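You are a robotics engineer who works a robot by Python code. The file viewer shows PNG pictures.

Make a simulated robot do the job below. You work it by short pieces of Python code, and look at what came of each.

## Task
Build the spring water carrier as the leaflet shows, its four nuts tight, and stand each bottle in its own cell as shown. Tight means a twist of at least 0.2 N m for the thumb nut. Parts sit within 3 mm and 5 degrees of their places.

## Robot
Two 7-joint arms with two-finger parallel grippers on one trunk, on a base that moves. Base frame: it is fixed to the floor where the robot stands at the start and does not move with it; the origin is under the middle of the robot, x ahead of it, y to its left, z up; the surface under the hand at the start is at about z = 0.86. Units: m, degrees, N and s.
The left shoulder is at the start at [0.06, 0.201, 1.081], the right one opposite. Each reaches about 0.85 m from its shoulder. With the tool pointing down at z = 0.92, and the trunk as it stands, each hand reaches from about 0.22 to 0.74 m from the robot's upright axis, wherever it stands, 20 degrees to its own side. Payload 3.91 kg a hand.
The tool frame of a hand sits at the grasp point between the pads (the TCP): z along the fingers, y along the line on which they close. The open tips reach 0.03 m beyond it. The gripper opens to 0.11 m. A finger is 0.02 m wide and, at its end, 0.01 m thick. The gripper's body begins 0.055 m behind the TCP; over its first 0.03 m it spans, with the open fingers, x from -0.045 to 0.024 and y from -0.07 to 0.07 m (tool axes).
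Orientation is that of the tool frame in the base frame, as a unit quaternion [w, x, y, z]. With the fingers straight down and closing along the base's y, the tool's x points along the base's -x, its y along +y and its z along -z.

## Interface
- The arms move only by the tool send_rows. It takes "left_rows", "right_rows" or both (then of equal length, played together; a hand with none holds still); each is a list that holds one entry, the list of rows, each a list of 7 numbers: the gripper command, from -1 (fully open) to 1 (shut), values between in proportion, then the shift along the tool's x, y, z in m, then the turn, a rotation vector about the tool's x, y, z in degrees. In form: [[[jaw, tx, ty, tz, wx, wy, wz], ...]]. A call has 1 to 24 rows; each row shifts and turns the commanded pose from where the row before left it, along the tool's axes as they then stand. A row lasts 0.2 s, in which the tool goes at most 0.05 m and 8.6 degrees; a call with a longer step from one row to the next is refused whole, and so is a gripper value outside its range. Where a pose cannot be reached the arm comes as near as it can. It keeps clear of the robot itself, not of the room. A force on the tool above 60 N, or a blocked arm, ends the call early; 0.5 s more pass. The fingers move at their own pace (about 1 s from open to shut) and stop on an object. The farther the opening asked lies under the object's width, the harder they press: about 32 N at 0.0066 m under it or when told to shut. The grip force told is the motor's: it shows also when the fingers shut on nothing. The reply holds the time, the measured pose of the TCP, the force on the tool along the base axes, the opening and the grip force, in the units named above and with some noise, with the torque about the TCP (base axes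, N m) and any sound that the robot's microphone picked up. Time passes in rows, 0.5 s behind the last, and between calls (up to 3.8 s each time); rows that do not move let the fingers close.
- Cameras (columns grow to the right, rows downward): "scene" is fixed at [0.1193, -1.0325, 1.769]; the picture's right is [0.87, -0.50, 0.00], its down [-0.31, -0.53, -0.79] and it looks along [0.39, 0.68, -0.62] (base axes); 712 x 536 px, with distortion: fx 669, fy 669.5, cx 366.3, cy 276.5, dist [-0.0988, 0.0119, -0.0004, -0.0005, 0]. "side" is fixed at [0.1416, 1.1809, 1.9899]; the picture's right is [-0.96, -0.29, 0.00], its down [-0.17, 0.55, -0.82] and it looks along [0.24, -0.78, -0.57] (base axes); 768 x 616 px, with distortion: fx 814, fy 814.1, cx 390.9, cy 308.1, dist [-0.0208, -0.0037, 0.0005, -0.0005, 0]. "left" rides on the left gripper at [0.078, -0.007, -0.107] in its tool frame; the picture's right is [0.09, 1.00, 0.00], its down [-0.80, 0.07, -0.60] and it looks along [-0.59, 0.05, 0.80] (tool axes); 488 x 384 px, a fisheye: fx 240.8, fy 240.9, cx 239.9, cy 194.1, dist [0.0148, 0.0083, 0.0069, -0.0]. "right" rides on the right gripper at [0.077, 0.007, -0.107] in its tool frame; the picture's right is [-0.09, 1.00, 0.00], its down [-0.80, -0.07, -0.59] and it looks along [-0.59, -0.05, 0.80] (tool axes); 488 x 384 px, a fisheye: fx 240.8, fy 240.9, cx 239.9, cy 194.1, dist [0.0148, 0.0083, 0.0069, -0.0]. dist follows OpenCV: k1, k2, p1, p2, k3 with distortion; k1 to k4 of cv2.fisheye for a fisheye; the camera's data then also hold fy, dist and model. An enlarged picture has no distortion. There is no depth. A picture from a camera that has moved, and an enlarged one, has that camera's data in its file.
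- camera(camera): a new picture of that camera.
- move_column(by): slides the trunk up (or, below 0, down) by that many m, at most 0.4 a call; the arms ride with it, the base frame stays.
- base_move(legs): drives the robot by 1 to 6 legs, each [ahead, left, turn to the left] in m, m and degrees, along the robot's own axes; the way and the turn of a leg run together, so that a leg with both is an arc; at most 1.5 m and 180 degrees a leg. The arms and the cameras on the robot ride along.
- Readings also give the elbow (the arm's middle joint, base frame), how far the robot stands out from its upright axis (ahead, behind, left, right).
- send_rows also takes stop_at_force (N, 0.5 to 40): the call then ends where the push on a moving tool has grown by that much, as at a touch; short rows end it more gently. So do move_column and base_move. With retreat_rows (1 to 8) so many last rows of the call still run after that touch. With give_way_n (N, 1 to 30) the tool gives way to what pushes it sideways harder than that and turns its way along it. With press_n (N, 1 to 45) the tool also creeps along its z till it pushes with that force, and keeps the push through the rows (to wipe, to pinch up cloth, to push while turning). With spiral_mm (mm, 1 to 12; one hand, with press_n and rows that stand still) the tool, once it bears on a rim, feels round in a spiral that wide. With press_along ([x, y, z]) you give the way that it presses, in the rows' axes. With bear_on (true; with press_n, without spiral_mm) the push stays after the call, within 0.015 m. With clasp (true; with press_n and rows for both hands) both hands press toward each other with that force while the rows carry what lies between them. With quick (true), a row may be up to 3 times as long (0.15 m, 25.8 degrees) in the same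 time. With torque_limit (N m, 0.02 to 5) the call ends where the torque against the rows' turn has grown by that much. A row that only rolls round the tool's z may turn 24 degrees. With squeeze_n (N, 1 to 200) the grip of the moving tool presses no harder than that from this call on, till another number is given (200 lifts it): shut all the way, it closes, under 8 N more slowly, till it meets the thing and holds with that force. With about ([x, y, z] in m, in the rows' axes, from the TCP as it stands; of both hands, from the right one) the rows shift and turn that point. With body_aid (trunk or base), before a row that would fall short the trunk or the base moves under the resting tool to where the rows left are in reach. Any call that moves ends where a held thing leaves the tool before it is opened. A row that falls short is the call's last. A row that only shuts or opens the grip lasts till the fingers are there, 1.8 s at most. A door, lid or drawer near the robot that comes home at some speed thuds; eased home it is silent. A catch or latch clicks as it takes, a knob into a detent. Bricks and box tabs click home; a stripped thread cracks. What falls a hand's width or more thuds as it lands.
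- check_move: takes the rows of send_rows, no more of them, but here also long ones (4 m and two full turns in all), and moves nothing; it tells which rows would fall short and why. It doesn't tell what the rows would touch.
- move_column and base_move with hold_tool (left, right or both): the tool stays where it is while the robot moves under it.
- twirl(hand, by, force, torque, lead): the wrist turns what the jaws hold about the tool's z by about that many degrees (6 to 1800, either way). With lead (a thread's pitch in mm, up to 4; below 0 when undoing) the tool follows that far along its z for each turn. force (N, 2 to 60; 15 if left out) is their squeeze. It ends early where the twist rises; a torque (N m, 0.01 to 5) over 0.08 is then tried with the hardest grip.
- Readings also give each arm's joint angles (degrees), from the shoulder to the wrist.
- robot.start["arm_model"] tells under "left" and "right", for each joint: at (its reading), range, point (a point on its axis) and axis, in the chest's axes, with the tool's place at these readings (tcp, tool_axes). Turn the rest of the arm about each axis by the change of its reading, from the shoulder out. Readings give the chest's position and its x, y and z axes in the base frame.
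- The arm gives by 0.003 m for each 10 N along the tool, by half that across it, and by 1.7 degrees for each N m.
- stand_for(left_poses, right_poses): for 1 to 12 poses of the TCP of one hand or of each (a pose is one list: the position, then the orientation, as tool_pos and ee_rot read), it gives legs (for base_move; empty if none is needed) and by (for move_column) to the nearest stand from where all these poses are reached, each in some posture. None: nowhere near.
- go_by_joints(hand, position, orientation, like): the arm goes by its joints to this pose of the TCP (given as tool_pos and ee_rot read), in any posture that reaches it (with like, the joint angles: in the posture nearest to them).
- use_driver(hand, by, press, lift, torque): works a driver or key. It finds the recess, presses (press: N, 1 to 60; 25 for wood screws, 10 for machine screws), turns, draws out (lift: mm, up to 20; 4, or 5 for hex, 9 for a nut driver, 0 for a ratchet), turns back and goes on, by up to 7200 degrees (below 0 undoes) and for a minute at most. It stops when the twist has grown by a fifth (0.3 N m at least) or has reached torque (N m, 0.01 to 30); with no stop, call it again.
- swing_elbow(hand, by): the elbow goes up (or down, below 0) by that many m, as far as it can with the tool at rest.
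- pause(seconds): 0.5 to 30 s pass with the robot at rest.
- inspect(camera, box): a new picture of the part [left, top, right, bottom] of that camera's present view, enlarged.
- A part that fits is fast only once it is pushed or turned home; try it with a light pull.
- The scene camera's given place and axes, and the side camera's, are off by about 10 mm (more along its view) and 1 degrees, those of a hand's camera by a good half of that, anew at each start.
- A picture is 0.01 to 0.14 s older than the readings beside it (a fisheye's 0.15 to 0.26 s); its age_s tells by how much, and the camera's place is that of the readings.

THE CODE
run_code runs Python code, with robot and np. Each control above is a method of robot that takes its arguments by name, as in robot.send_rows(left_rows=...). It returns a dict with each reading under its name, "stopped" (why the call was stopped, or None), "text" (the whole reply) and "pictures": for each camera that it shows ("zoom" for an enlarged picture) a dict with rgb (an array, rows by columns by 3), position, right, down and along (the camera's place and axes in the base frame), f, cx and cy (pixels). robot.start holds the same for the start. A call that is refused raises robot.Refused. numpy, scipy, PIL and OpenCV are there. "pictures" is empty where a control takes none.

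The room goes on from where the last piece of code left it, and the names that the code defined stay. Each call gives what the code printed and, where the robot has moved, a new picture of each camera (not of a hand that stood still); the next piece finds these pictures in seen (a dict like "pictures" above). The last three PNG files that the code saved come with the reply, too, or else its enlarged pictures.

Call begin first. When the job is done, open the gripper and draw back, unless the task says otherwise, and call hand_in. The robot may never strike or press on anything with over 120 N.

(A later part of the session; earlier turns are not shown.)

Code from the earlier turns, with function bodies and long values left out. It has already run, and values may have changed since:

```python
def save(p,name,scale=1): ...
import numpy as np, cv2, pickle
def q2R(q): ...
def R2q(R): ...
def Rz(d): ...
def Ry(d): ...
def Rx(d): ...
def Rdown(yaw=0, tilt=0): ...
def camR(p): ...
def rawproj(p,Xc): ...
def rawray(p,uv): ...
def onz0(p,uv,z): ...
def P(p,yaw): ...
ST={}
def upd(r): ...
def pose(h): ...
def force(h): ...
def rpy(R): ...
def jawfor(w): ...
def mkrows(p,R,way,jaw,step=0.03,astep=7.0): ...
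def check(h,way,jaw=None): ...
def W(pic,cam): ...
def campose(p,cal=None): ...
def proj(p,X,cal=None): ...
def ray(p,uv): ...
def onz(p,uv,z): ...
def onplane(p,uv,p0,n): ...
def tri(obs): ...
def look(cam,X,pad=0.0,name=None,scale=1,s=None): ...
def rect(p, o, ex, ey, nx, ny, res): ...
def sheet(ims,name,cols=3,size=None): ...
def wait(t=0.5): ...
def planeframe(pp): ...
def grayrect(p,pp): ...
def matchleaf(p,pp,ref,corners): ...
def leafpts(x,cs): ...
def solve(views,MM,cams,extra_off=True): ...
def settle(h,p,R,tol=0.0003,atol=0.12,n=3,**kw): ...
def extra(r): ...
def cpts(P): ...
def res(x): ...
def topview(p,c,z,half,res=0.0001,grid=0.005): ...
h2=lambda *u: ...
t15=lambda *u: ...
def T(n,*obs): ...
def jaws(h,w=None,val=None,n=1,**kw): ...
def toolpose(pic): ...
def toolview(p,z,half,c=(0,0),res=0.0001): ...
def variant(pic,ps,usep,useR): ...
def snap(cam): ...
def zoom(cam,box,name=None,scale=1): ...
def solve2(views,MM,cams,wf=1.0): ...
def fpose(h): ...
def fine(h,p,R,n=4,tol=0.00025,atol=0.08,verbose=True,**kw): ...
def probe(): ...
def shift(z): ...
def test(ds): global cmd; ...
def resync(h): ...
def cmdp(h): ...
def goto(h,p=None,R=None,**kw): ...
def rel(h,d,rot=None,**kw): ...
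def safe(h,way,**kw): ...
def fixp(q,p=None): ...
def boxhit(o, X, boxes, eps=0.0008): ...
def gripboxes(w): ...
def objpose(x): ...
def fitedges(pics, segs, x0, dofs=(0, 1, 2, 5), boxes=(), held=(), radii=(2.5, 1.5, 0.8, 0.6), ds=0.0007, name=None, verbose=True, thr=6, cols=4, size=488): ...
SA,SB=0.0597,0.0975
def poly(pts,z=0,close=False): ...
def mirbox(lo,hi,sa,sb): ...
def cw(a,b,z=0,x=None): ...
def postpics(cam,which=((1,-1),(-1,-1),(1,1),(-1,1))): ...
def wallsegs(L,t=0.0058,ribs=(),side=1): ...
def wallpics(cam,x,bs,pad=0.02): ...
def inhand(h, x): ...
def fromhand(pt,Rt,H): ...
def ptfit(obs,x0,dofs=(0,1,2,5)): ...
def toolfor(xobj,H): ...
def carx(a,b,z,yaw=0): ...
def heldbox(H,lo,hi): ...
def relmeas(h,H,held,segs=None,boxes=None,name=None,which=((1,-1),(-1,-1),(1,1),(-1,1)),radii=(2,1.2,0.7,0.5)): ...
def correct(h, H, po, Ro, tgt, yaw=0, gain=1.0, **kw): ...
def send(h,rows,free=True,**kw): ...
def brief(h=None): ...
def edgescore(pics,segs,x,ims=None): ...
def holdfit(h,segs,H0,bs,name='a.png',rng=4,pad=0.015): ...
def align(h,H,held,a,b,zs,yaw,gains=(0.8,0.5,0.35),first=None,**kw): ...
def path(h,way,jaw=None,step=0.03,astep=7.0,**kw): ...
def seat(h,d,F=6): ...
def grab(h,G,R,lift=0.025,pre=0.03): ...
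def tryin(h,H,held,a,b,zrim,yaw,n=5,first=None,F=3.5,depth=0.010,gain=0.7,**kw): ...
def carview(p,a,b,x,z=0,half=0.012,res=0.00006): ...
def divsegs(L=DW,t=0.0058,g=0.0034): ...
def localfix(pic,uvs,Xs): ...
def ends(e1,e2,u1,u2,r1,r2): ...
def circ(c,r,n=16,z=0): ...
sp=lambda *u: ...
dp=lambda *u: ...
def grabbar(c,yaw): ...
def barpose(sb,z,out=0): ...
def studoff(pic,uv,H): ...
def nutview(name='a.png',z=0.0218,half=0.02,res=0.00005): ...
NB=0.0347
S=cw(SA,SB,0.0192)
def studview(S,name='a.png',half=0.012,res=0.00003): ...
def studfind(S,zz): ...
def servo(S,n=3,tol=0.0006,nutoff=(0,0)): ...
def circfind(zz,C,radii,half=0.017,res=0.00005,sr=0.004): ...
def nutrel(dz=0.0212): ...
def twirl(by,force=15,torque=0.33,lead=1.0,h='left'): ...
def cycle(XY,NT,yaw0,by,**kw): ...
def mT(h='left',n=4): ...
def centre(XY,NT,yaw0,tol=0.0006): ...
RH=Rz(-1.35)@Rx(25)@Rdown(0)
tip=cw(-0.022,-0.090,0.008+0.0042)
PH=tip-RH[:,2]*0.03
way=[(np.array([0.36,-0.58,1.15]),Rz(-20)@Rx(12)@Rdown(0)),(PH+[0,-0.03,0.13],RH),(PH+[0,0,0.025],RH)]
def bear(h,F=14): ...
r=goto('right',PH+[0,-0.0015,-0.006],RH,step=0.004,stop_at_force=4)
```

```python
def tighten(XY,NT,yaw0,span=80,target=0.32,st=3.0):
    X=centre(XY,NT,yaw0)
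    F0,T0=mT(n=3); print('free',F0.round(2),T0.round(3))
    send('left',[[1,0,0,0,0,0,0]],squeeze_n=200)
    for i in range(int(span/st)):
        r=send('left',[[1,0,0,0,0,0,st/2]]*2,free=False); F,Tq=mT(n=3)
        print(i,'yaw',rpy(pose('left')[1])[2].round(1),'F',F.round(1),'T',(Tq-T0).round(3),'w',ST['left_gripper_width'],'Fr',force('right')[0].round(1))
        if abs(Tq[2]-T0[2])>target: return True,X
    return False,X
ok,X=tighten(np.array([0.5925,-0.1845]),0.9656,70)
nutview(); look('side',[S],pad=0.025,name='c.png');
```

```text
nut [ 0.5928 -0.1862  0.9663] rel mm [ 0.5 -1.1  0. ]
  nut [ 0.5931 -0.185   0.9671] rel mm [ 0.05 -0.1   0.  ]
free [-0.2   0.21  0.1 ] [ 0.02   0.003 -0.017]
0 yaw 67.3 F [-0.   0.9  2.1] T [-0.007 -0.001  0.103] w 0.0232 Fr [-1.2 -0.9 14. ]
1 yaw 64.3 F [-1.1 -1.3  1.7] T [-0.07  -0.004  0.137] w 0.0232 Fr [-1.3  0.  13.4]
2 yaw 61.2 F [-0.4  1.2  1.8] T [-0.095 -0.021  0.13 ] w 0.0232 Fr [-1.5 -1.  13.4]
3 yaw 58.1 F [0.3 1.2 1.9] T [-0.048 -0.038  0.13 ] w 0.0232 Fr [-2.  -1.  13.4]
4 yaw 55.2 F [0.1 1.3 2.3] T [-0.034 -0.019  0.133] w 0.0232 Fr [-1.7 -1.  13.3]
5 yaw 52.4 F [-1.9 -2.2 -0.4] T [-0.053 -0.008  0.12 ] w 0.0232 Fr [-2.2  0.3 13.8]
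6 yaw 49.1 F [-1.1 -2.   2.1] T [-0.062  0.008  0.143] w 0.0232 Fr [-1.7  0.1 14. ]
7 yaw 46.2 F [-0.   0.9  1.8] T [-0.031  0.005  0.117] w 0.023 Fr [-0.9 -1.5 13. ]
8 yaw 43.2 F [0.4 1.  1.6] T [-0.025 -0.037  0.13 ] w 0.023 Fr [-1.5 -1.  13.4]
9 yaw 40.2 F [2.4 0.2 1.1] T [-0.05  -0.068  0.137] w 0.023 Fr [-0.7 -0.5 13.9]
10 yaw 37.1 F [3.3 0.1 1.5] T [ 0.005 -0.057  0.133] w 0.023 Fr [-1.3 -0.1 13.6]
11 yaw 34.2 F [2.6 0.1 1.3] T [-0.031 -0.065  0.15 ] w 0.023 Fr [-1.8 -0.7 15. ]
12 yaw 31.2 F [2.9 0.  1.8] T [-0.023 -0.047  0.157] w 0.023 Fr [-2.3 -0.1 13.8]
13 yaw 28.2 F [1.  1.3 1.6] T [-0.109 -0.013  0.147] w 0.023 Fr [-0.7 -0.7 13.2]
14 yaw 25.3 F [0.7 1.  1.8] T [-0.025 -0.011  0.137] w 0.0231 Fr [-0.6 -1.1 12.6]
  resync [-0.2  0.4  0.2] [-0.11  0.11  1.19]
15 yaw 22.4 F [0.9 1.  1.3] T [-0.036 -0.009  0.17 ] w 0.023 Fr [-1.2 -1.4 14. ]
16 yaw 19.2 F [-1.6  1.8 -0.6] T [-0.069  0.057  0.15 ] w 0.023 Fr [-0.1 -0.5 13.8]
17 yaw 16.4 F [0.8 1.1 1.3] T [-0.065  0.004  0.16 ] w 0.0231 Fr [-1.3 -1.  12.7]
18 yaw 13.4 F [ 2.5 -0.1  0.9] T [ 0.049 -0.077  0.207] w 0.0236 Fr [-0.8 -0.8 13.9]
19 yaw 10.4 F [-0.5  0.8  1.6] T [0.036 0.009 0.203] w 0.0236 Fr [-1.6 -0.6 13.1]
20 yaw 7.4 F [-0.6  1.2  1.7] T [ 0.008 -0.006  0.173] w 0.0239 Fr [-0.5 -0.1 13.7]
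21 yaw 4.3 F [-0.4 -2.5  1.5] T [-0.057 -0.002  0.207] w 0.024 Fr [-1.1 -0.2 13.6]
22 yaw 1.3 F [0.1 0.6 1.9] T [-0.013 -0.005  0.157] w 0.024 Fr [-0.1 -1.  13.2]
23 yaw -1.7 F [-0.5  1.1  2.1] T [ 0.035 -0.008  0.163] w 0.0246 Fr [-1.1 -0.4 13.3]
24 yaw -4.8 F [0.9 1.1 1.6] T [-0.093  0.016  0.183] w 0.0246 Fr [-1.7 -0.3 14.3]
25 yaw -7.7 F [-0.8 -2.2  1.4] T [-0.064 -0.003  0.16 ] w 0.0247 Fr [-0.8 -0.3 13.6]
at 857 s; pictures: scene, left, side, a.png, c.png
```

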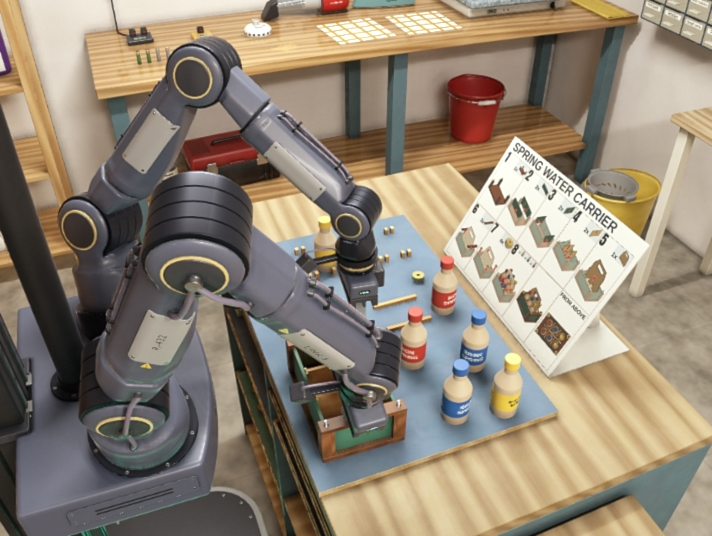

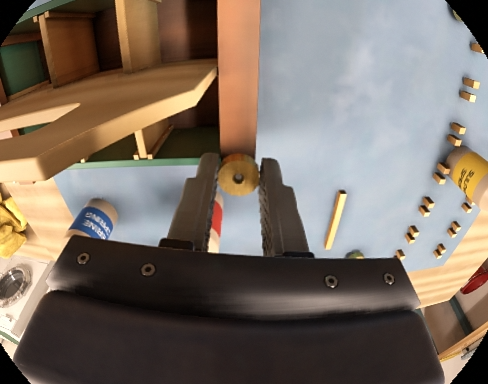

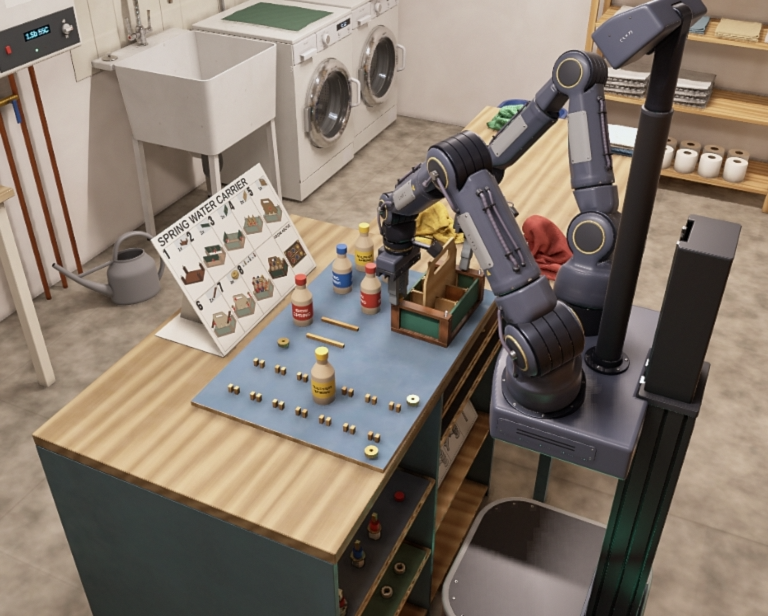

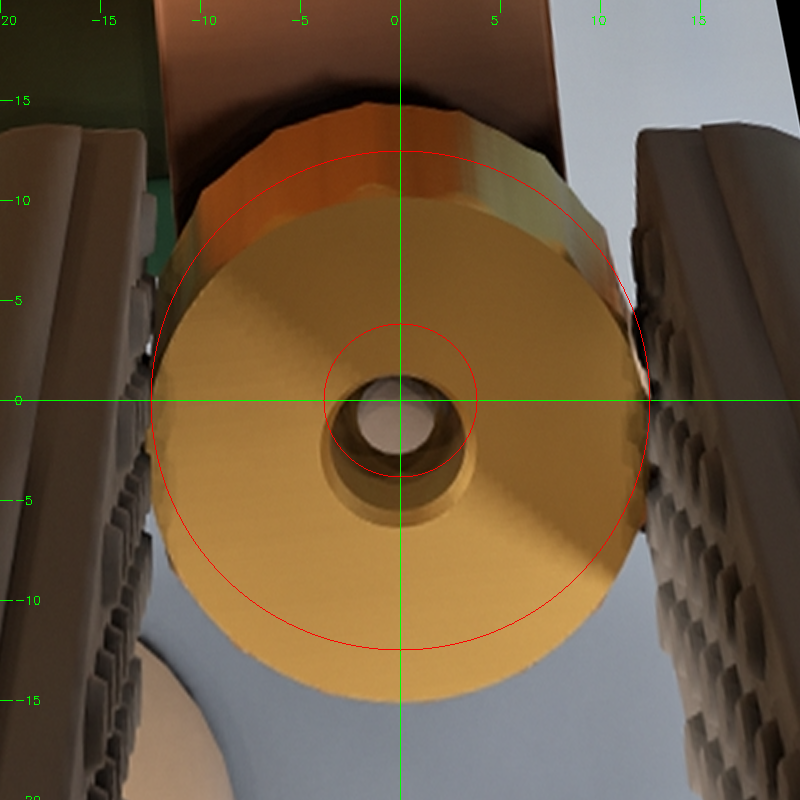

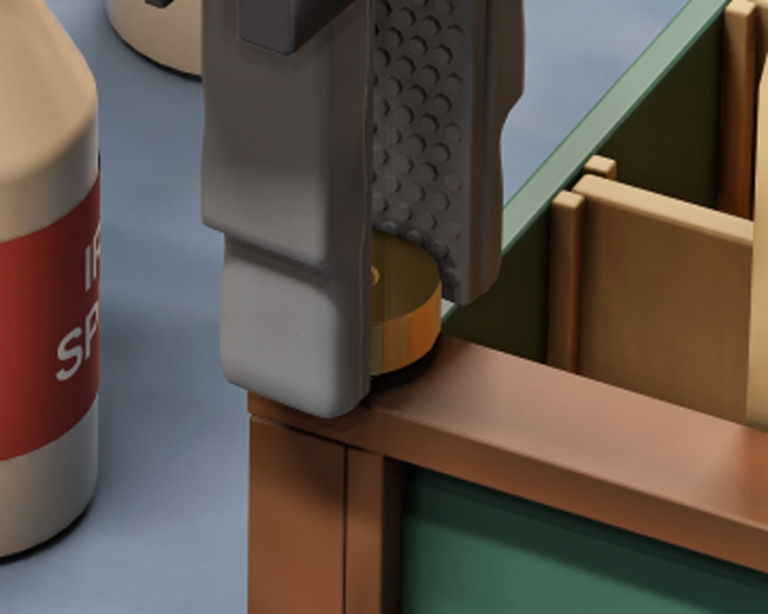

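```python
jaws('left',0.039); wait()
X=centre(np.array([0.5932,-0.1850]),0.9652,70)
def nutphase(name=None):
    X,e,zz=nutrel(0.0208)
    im=topview(zz,X,X[2],0.016,res=0.00004,grid=0)
    if name: save(im,name)
    return im
i0=nutphase()
r=twirl(70,force=40,torque=0.3); print(r['text'][-300:])
X=centre(X[:2],0.9652,70)
i1=nutphase()
sheet([i0,i1],'a.png',2,800); brief()
```

```text
resync [-0.1  0.1 -0.3] [ 0.02  0.15 -1.26]
  nut [ 0.5948 -0.1855  0.9658] rel mm [1.15 1.1  0.  ]
  nut [ 0.5946 -0.1853  0.9662] rel mm [0.8  0.15 0.  ]
  nut [ 0.5943 -0.185   0.9655] rel mm [-0.25  0.15  0.  ]
  twirl: fingers rolled: 12.0 | strokes: 2 | stopped: the twist at the wrist rose to the torque asked for stopped the twist at the wrist rose to the torque asked for p [ 0.5943 -0.1863  0.9861] yaw 50.7 t 873.6
y, heading: [0.1195, -0.1788, -8.5]
stands out: [0.507, 0.287, 0.298, 0.398]
chest position: [0.1214, -0.1807, 1.1317]
chest axes: [[0.989, -0.1481, -0.0012], [0.1481, 0.989, 0.0007], [0.0011, -0.0008, 1.0]]
fingers rolled: 12.0
strokes: 2
stopped: the twist at the wrist rose to the torque asked for
  nut [ 0.5942 -0.1852  0.9658] rel mm [ 0.35 -0.05  0.  ]
left p [ 0.5944 -0.1853  0.9867] rpy [-0.1   0.06 69.84] F [ 0.3 -0.5  0.4] T [-0.04  0.    0.05] w 0.0391 gf 0.0
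right p [ 0.5065 -0.3831  0.9834] rpy [24.92 -0.05 -1.38] F [-0.3  0.1 14.2] T [0.02 0.   0.01] w 0.0 gf 24.0
at 875 s; pictures: scene, left, side, a.png
```

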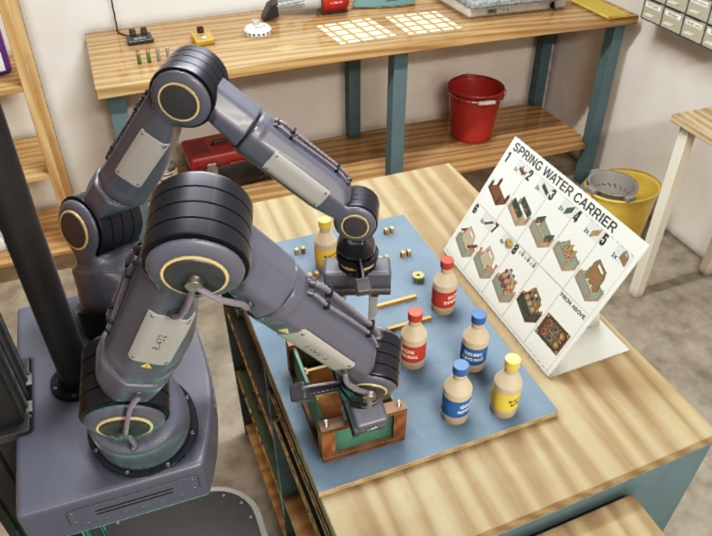

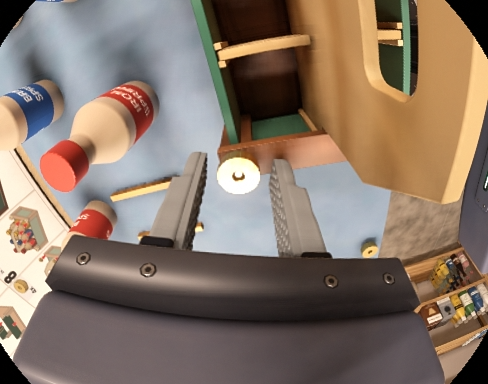

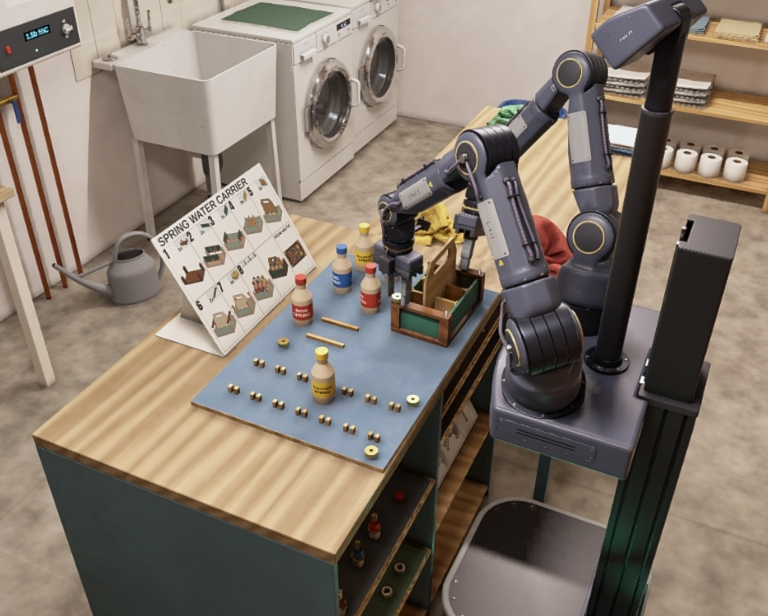

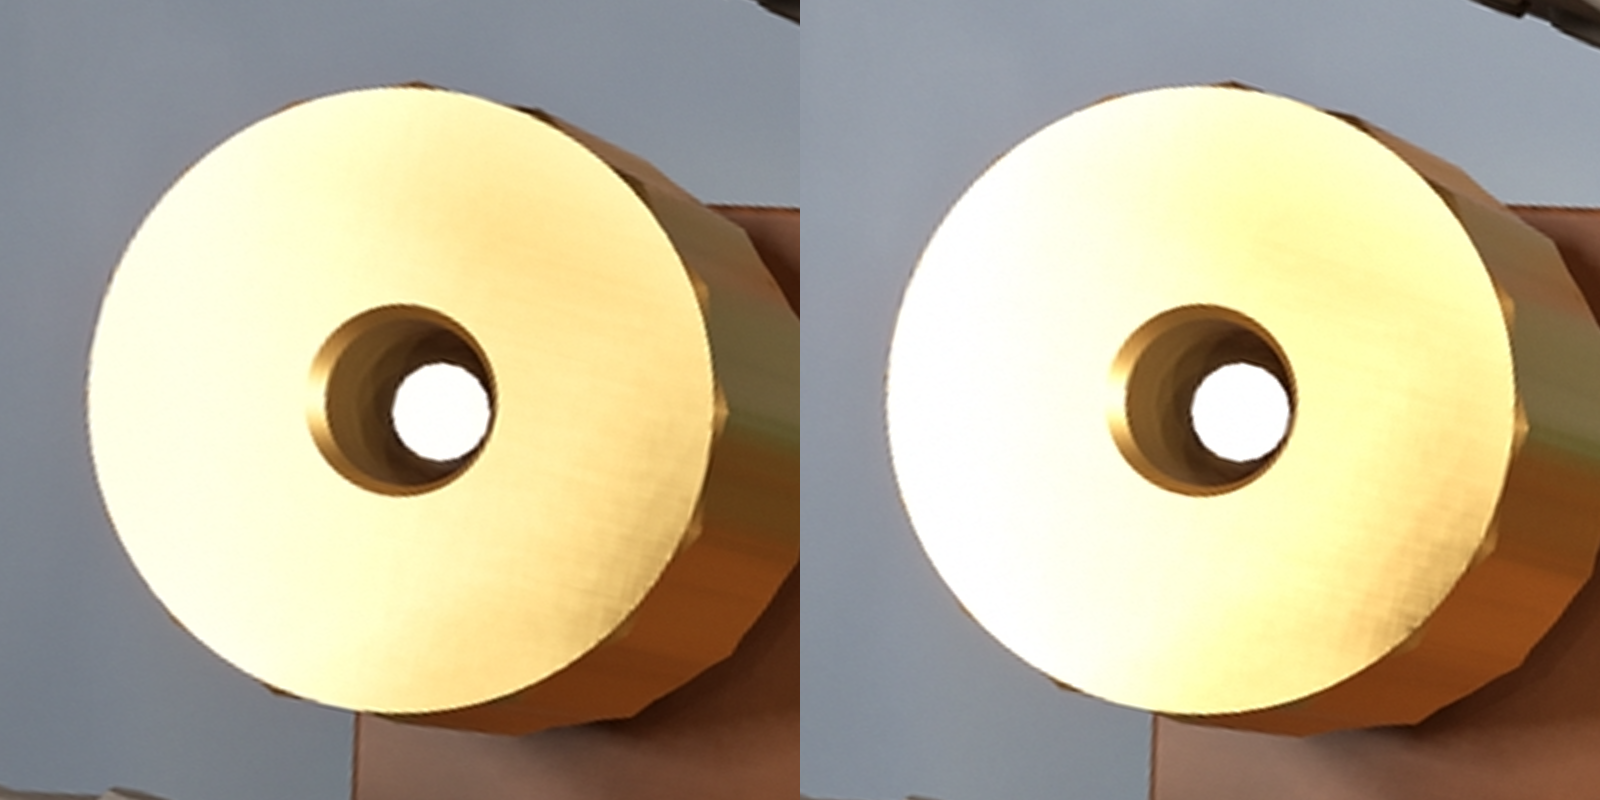

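```python
def unwrap(im,res=0.00004):
    n=im.shape[0]; th=np.radians(np.arange(-90,90,0.125)); rr=np.arange(0.0115,0.0175,0.00004)/res
    X=(n/2+np.outer(rr,np.cos(th+PHI))).astype(np.float32); Y=(n/2+np.outer(rr,np.sin(th+PHI))).astype(np.float32)
    o=cv2.remap(im,X,Y,cv2.INTER_LINEAR).copy()
    for k in range(0,1440,80): cv2.line(o,(k,0),(k,14),(255,0,0),1)
    return o
PHI=np.radians(20)
L=[i0,i1]
for tq in (0.4,0.4):
    r=twirl(70,force=40,torque=tq)
    X=centre(X[:2],0.9652,70); L.append(nutphase())
save(np.vstack([unwrap(i) for i in L]),'a.png'); sheet(L[-2:],'b.png',2,800); brief()
```

```text
twirl: fingers rolled: 21.0 | strokes: 2 | stopped: the twist at the wrist rose to the torque asked for stopped the twist at the wrist rose to the torque asked for p [ 0.5932 -0.1857  0.987 ] yaw 48.5 t 886.3
  nut [ 0.5954 -0.1849  0.9654] rel mm [-0.5 -0.   0. ]
  twirl: fingers rolled: 20.0 | strokes: 2 | stopped: the twist at the wrist rose to the torque asked for stopped the twist at the wrist rose to the torque asked for p [ 0.5946 -0.1854  0.9868] yaw 45.7 t 899.7
  nut [ 0.5949 -0.1859  0.9665] rel mm [-1.25  0.1   0.  ]
  nut [ 0.5954 -0.1858  0.9665] rel mm [-0.15  0.35  0.  ]
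left p [ 0.5962 -0.186   0.9874] rpy [ 0.08 -0.31 70.09] F [-0.3  0.3  0.6] T [ 0.01  0.02 -0.03] w 0.0392 gf 0.1
right p [ 0.5066 -0.3831  0.9834] rpy [24.92  0.06 -1.35] F [-0.2 -0.3 14.1] T [0.08 0.02 0.02] w 0.0 gf 23.7
at 903 s; pictures: scene, side, a.png, b.png
```

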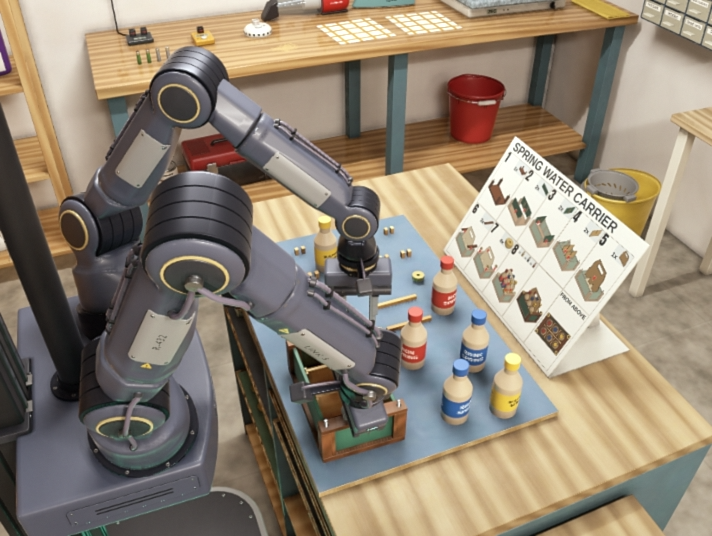

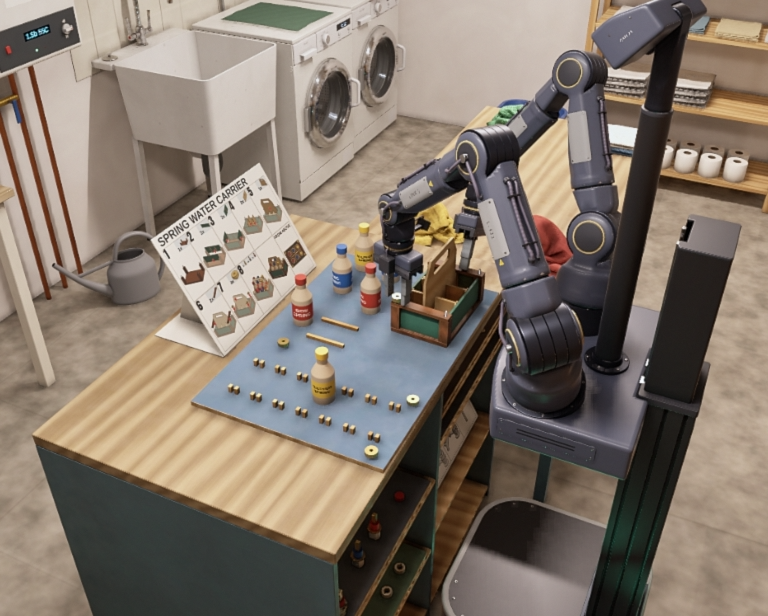

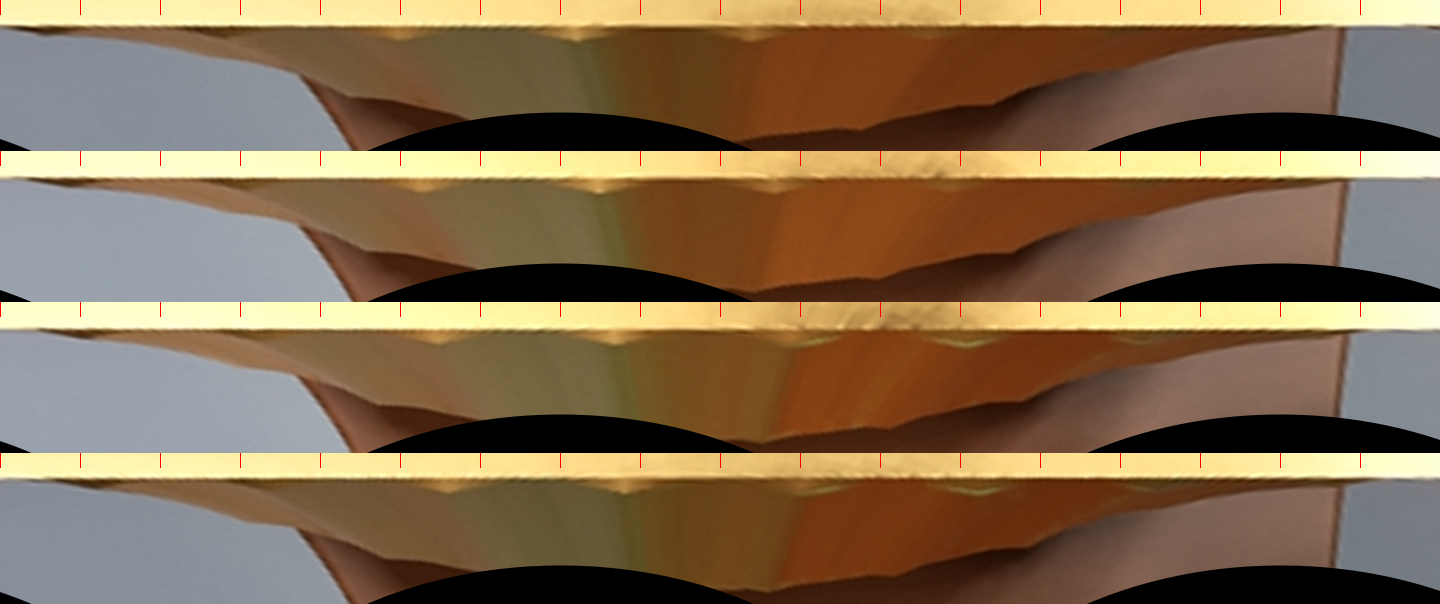

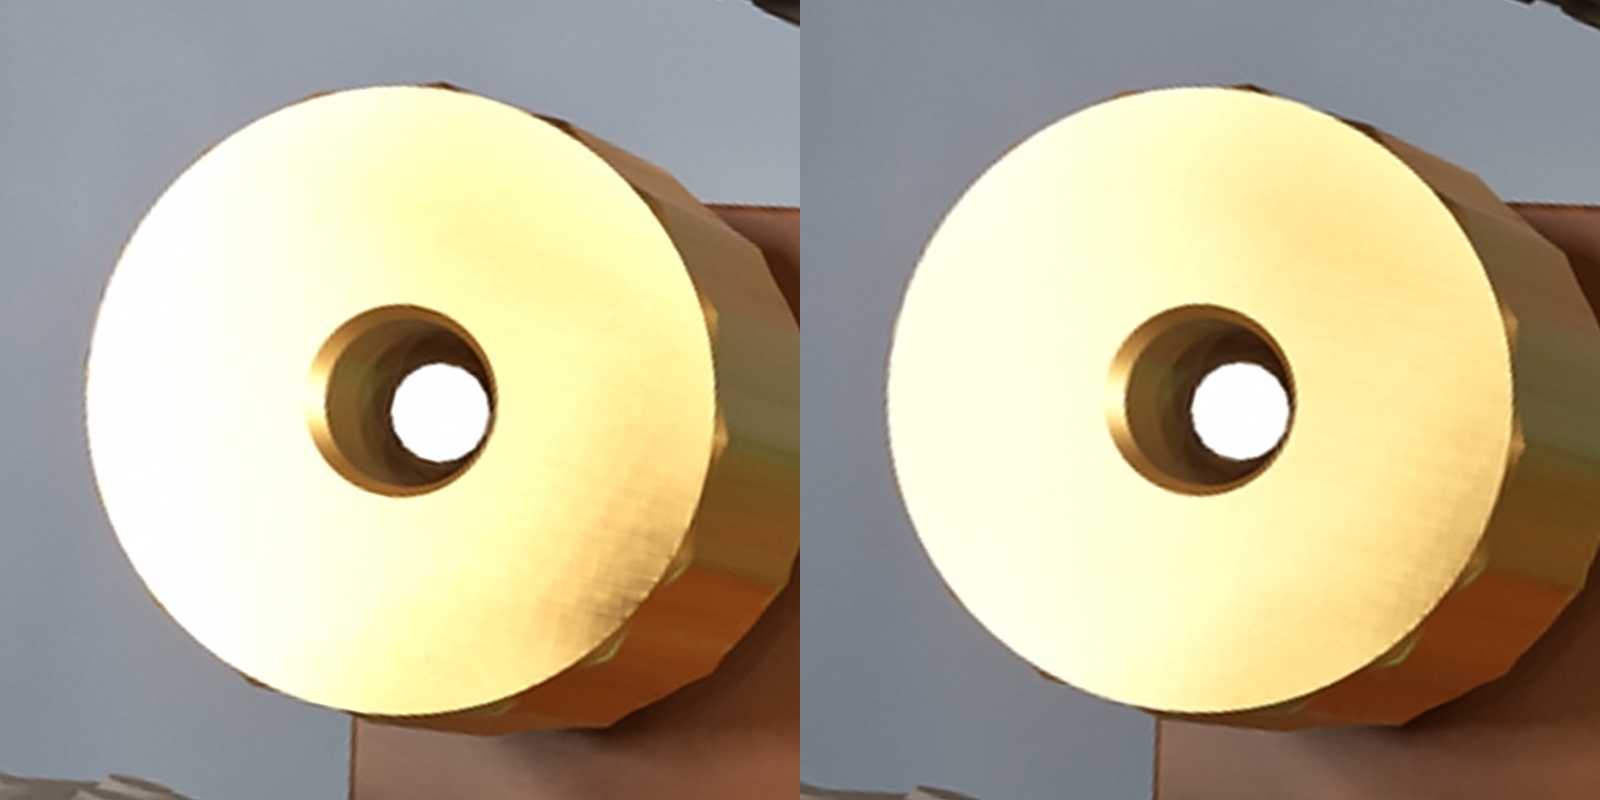

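```python
def leave(z=1.12):
    p,R=cmdp('left'); r=goto('left',np.array([p[0],p[1],p[2]+0.03]),R,step=0.01,stop_at_force=5)
    if r['stopped']: raise Exception('touch on lifting')
    safe('left',[(np.array([p[0],p[1],z]),R)],step=0.03)
def hovernut(N,yaw=0,z=0.95,ztravel=1.12):
    safe('left',[(np.array([N[0],N[1],ztravel]),Rdown(yaw)),(np.array([N[0],N[1],z]),Rdown(yaw))],jaw=jawfor(0.040),step=0.035); wait()
    C=np.array([N[0],N[1],0.886]); zz=look('left',[C],pad=0.03)
    X=circfind(zz,C,[0.00388,0.0125],half=0.025,sr=0.011)
    im=topview(zz,X,0.886,0.02,res=0.00005).copy(); cv2.circle(im,(400,400),250,(255,0,0),1); cv2.circle(im,(400,400),77,(255,0,0),1); save(im,'a.png')
    print('nut',X,'tool',toolpose(zz)[0],'cmd',cmdp('left')[0]); return X,toolpose(zz)[0]
leave(1.10)
X4,p4=hovernut((0.46,0.04),ztravel=1.10); brief()
```

```text
nut [0.4575 0.0328 0.886 ] tool [0.4591 0.0404 0.9495] cmd [0.4598 0.04   0.95  ]
left p [0.4593 0.0401 0.95  ] rpy [-0.34 -0.03  0.01] F [-0.8 -1.  -0.1] T [ 0.03 -0.03  0.  ] w 0.0392 gf 0.0
right p [ 0.5066 -0.3831  0.9834] rpy [24.92 -0.02 -1.49] F [-1.3 -0.9 14.4] T [ 0.03 -0.01  0.04] w 0.0 gf 24.6
at 910 s; pictures: scene, left, side, a.png
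```

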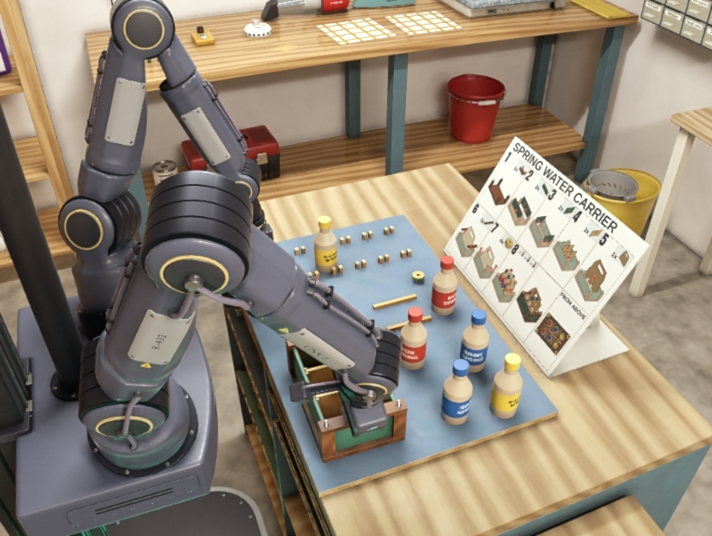

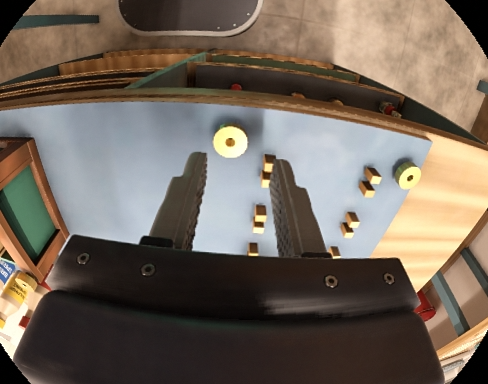

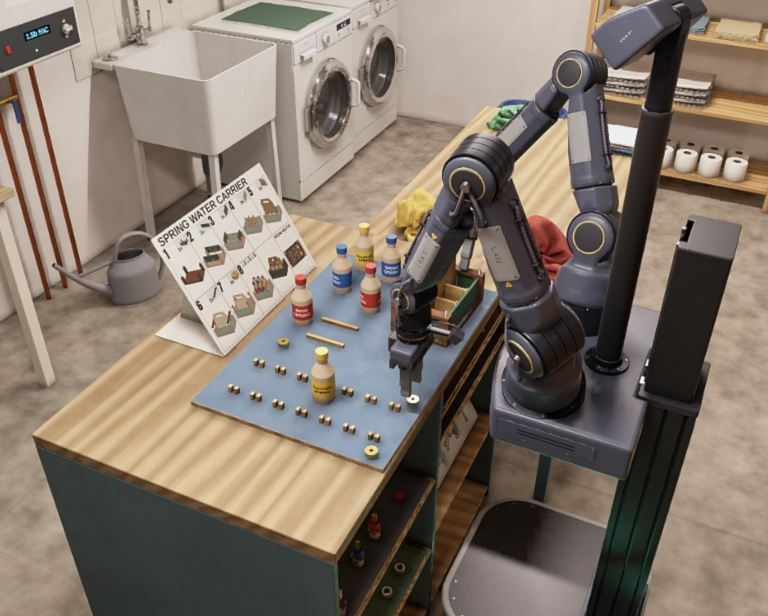

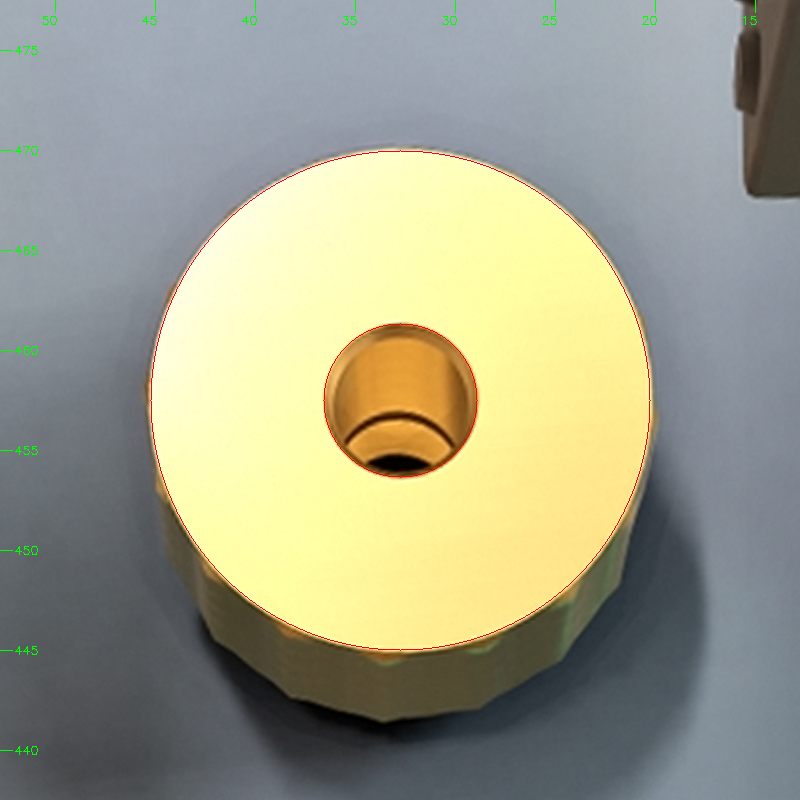

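```python
s=snap('left'); print('peg',onz(s,(269,160),0.8895),onz(s,(266,176),0.8895))
def picknut(X,yaw):
    goto('left',np.array([X[0],X[1],0.94]),Rdown(yaw),jaw=jawfor(0.038)); wait()
    for i in range(2):
        zz=look('left',[X],pad=0.022); Y=circfind(zz,X,[0.00388,0.0125]); p=toolpose(zz)[0]; e=(Y-p)[:2]; print('  rel',(e*1000).round(2))
        if np.linalg.norm(e)<0.0007: break
        rel('left',(0.8*e[0],0.8*e[1],0),free=False); wait()
    p=cmdp('left')[0]
    r=rel('left',(0,0,0.9075-p[2]),step=0.006,stop_at_force=4,free=False); brief('left')
    if r['stopped']: raise Exception('touch on the way down')
    send('left',[[1,0,0,0,0,0,0]],squeeze_n=200); wait(); brief('left')
    r=rel('left',(0,0,0.03),step=0.01,stop_at_force=6); wait(); brief('left')
    Y,e,zz=nutrel(0.0212); R=toolpose(zz)[1]; o=R.T@e; print('in hand',(o*1000).round(2)); return o[:2]
o=picknut(X4,30)
Sn=np.array([0.4762,-0.1813,0.9635])
safe('left',[(np.array([0.46,0.03,1.04]),Rdown(15)),(np.array([Sn[0],Sn[1],1.04]),Rdown(0)),(np.array([Sn[0],Sn[1],Sn[2]+NB+0.032]),Rdown(0))],step=0.03); wait(); brief()
zz=studview(Sn)
```

```text
peg [0.4669 0.0627 0.8895] [0.4813 0.0626 0.8895]
  rel [-0.89 -0.13]
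  rel [0.73 0.29]
left p [0.4582 0.0319 0.9068] rpy [-0.18  0.27 30.06] F [-0.1 -0.3  0.6] T [-0.02 -0.   -0.01] w 0.0383 gf 0.1
left p [0.4589 0.0327 0.9064] rpy [-0.07  0.25 30.06] F [-1.1  0.4  0.6] T [0.01 0.01 0.01] w 0.0232 gf 31.7
left p [0.4575 0.0336 0.9384] rpy [-0.18  0.27 30.06] F [1.  0.9 0.5] T [ 0.01 -0.01 -0.04] w 0.0232 gf 31.9
in hand [ 0.55 -0.15  0.  ]
left p [ 0.4743 -0.1802  1.0297] rpy [ 0.02 -0.23 -0.1 ] F [0.4 0.2 0.1] T [-0.02  0.01 -0.01] w 0.0232 gf 32.2
right p [ 0.5066 -0.3831  0.9834] rpy [25.03 -0.01 -1.49] F [ 0.1  1.  13.9] T [ 0.09 -0.04 -0.01] w 0.0 gf 24.4
tool in picture [ 0.474  -0.1801  1.0293] cmd [ 0.4758 -0.1811  1.0301]
at 923 s; pictures: scene, left, side, a.png
```

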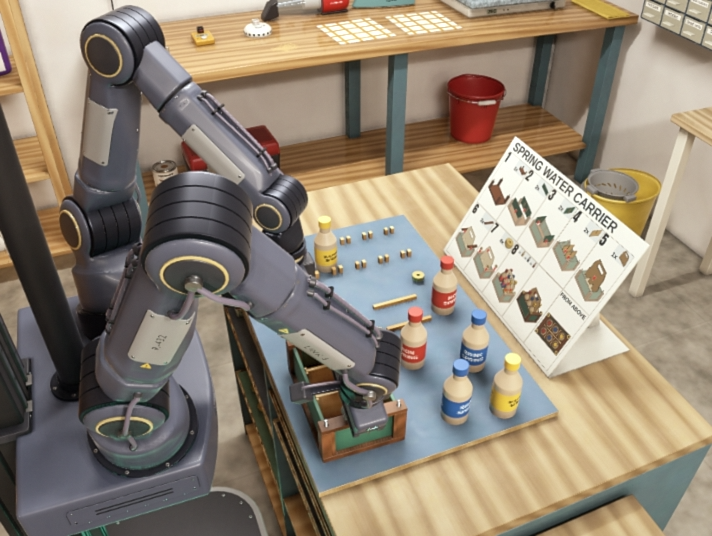

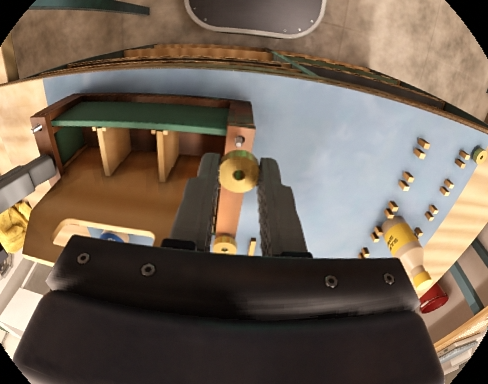

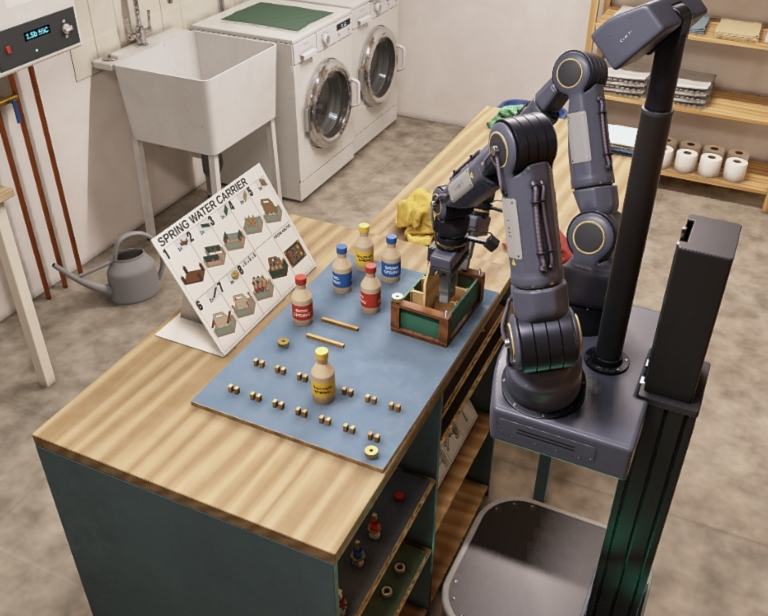

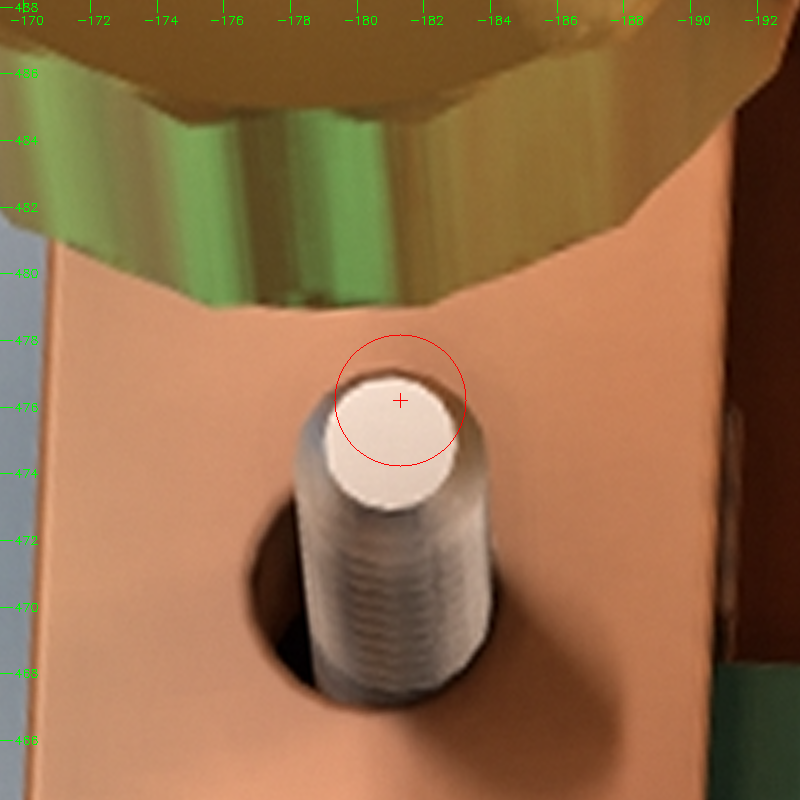

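```python
def putnut(Sx,o,name='c.png',cam='side'):
    X,e=servo(Sx,nutoff=o)
    p=cmdp('left')[0]
    r=rel('left',(0,0,-(p[2]-NB-Sx[2]-0.005)),step=0.012,stop_at_force=4,free=False); brief('left')
    if r['stopped']: raise Exception('early touch')
    r=rel('left',(0,0,-0.014),step=0.002,stop_at_force=4,free=False); wait(); brief('left')
    p,R=pose('left'); d=(p[2]-NB-Sx[2])*1000; print('collar bottom over stud top',d.round(1), 'stopped',bool(r['stopped']))
    look(cam,[Sx],pad=0.025,name=name); nutview(); return X,d
X,d=putnut(Sn,(0.0006,-0.0001))
```

```text
stud [ 0.4749 -0.181 ] err mm [ 1.28 -0.74]
  stud [ 0.4755 -0.1816] err mm [ 0.33 -0.14]
left p [ 0.477  -0.1796  1.0038] rpy [ 0.02 -0.23 -0.1 ] F [-0.6 -0.9 -0.5] T [-0.01  0.02 -0.02] w 0.0232 gf 31.7
  STOPPED stopped in row 5 (left hand): the force on the tool changed by as much as was asked; the c
left p [ 0.4756 -0.1816  0.9981] rpy [ 0.02 -0.23 -0.1 ] F [-0.7 -0.   0.1] T [ 0.02  0.02 -0.01] w 0.0232 gf 32.0
collar bottom over stud top -0.1 stopped True
at 927 s; pictures: scene, left, side, c.png, a.png
```

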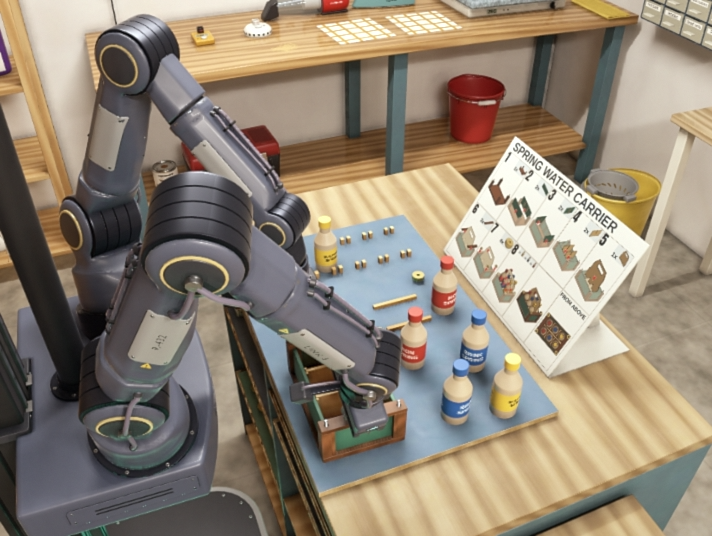

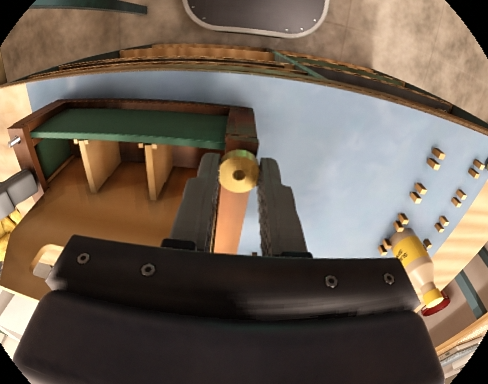

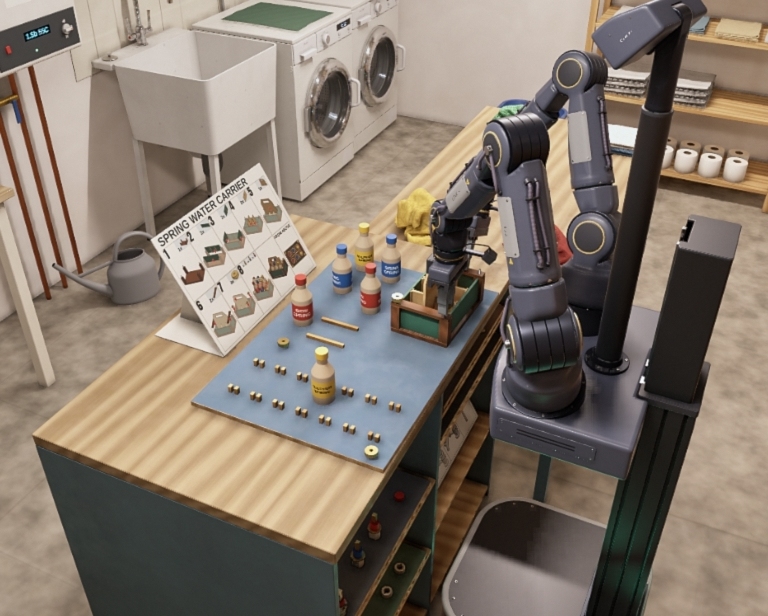

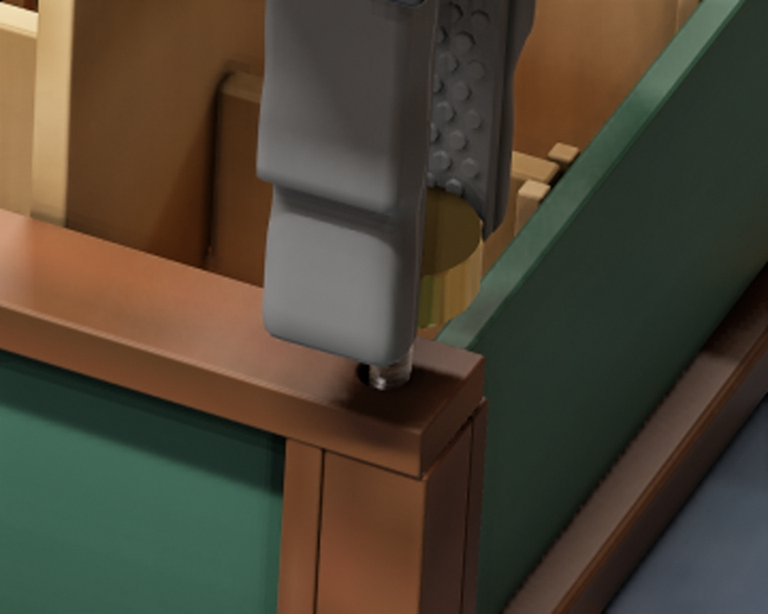

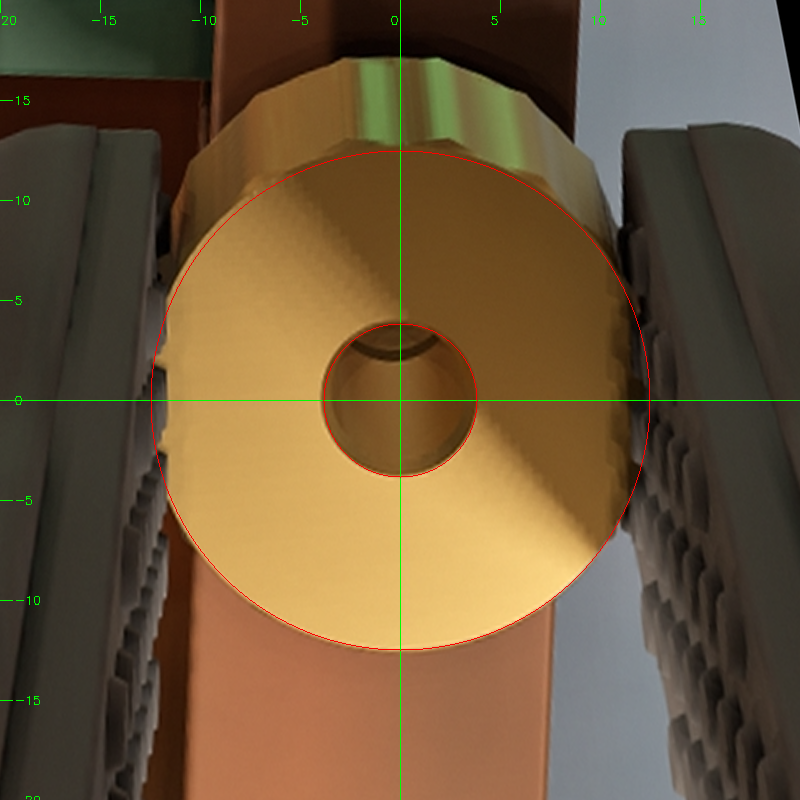

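```python
r=send('left',[[1,0,0,0,0,0,0]]*3,press_n=5,spiral_mm=2); print(r['stopped']); wait(); brief()
p,R=pose('left'); print('collar bottom over stud top',((p[2]-NB-Sn[2])*1000).round(1))
look('side',[Sn],pad=0.025,name='c.png'); nutview();
```

```text
stopped in row 3 (left hand): it sank and bears again, or is held from two sides; the commanded pose is now the measured one
left p [ 0.4766 -0.1806  0.9904] rpy [-0.15  0.45 -0.1 ] F [ 0.9  0.7 -1.8] T [ 0.   -0.02 -0.02] w 0.0232 gf 31.9
right p [ 0.5066 -0.3831  0.9834] rpy [25.03 -0.01 -1.49] F [-0.5 -0.4 13.4] T [ 0.05 -0.01  0.02] w 0.0 gf 24.1
collar bottom over stud top -7.8
at 930 s; pictures: scene, left, side, c.png, a.png
```

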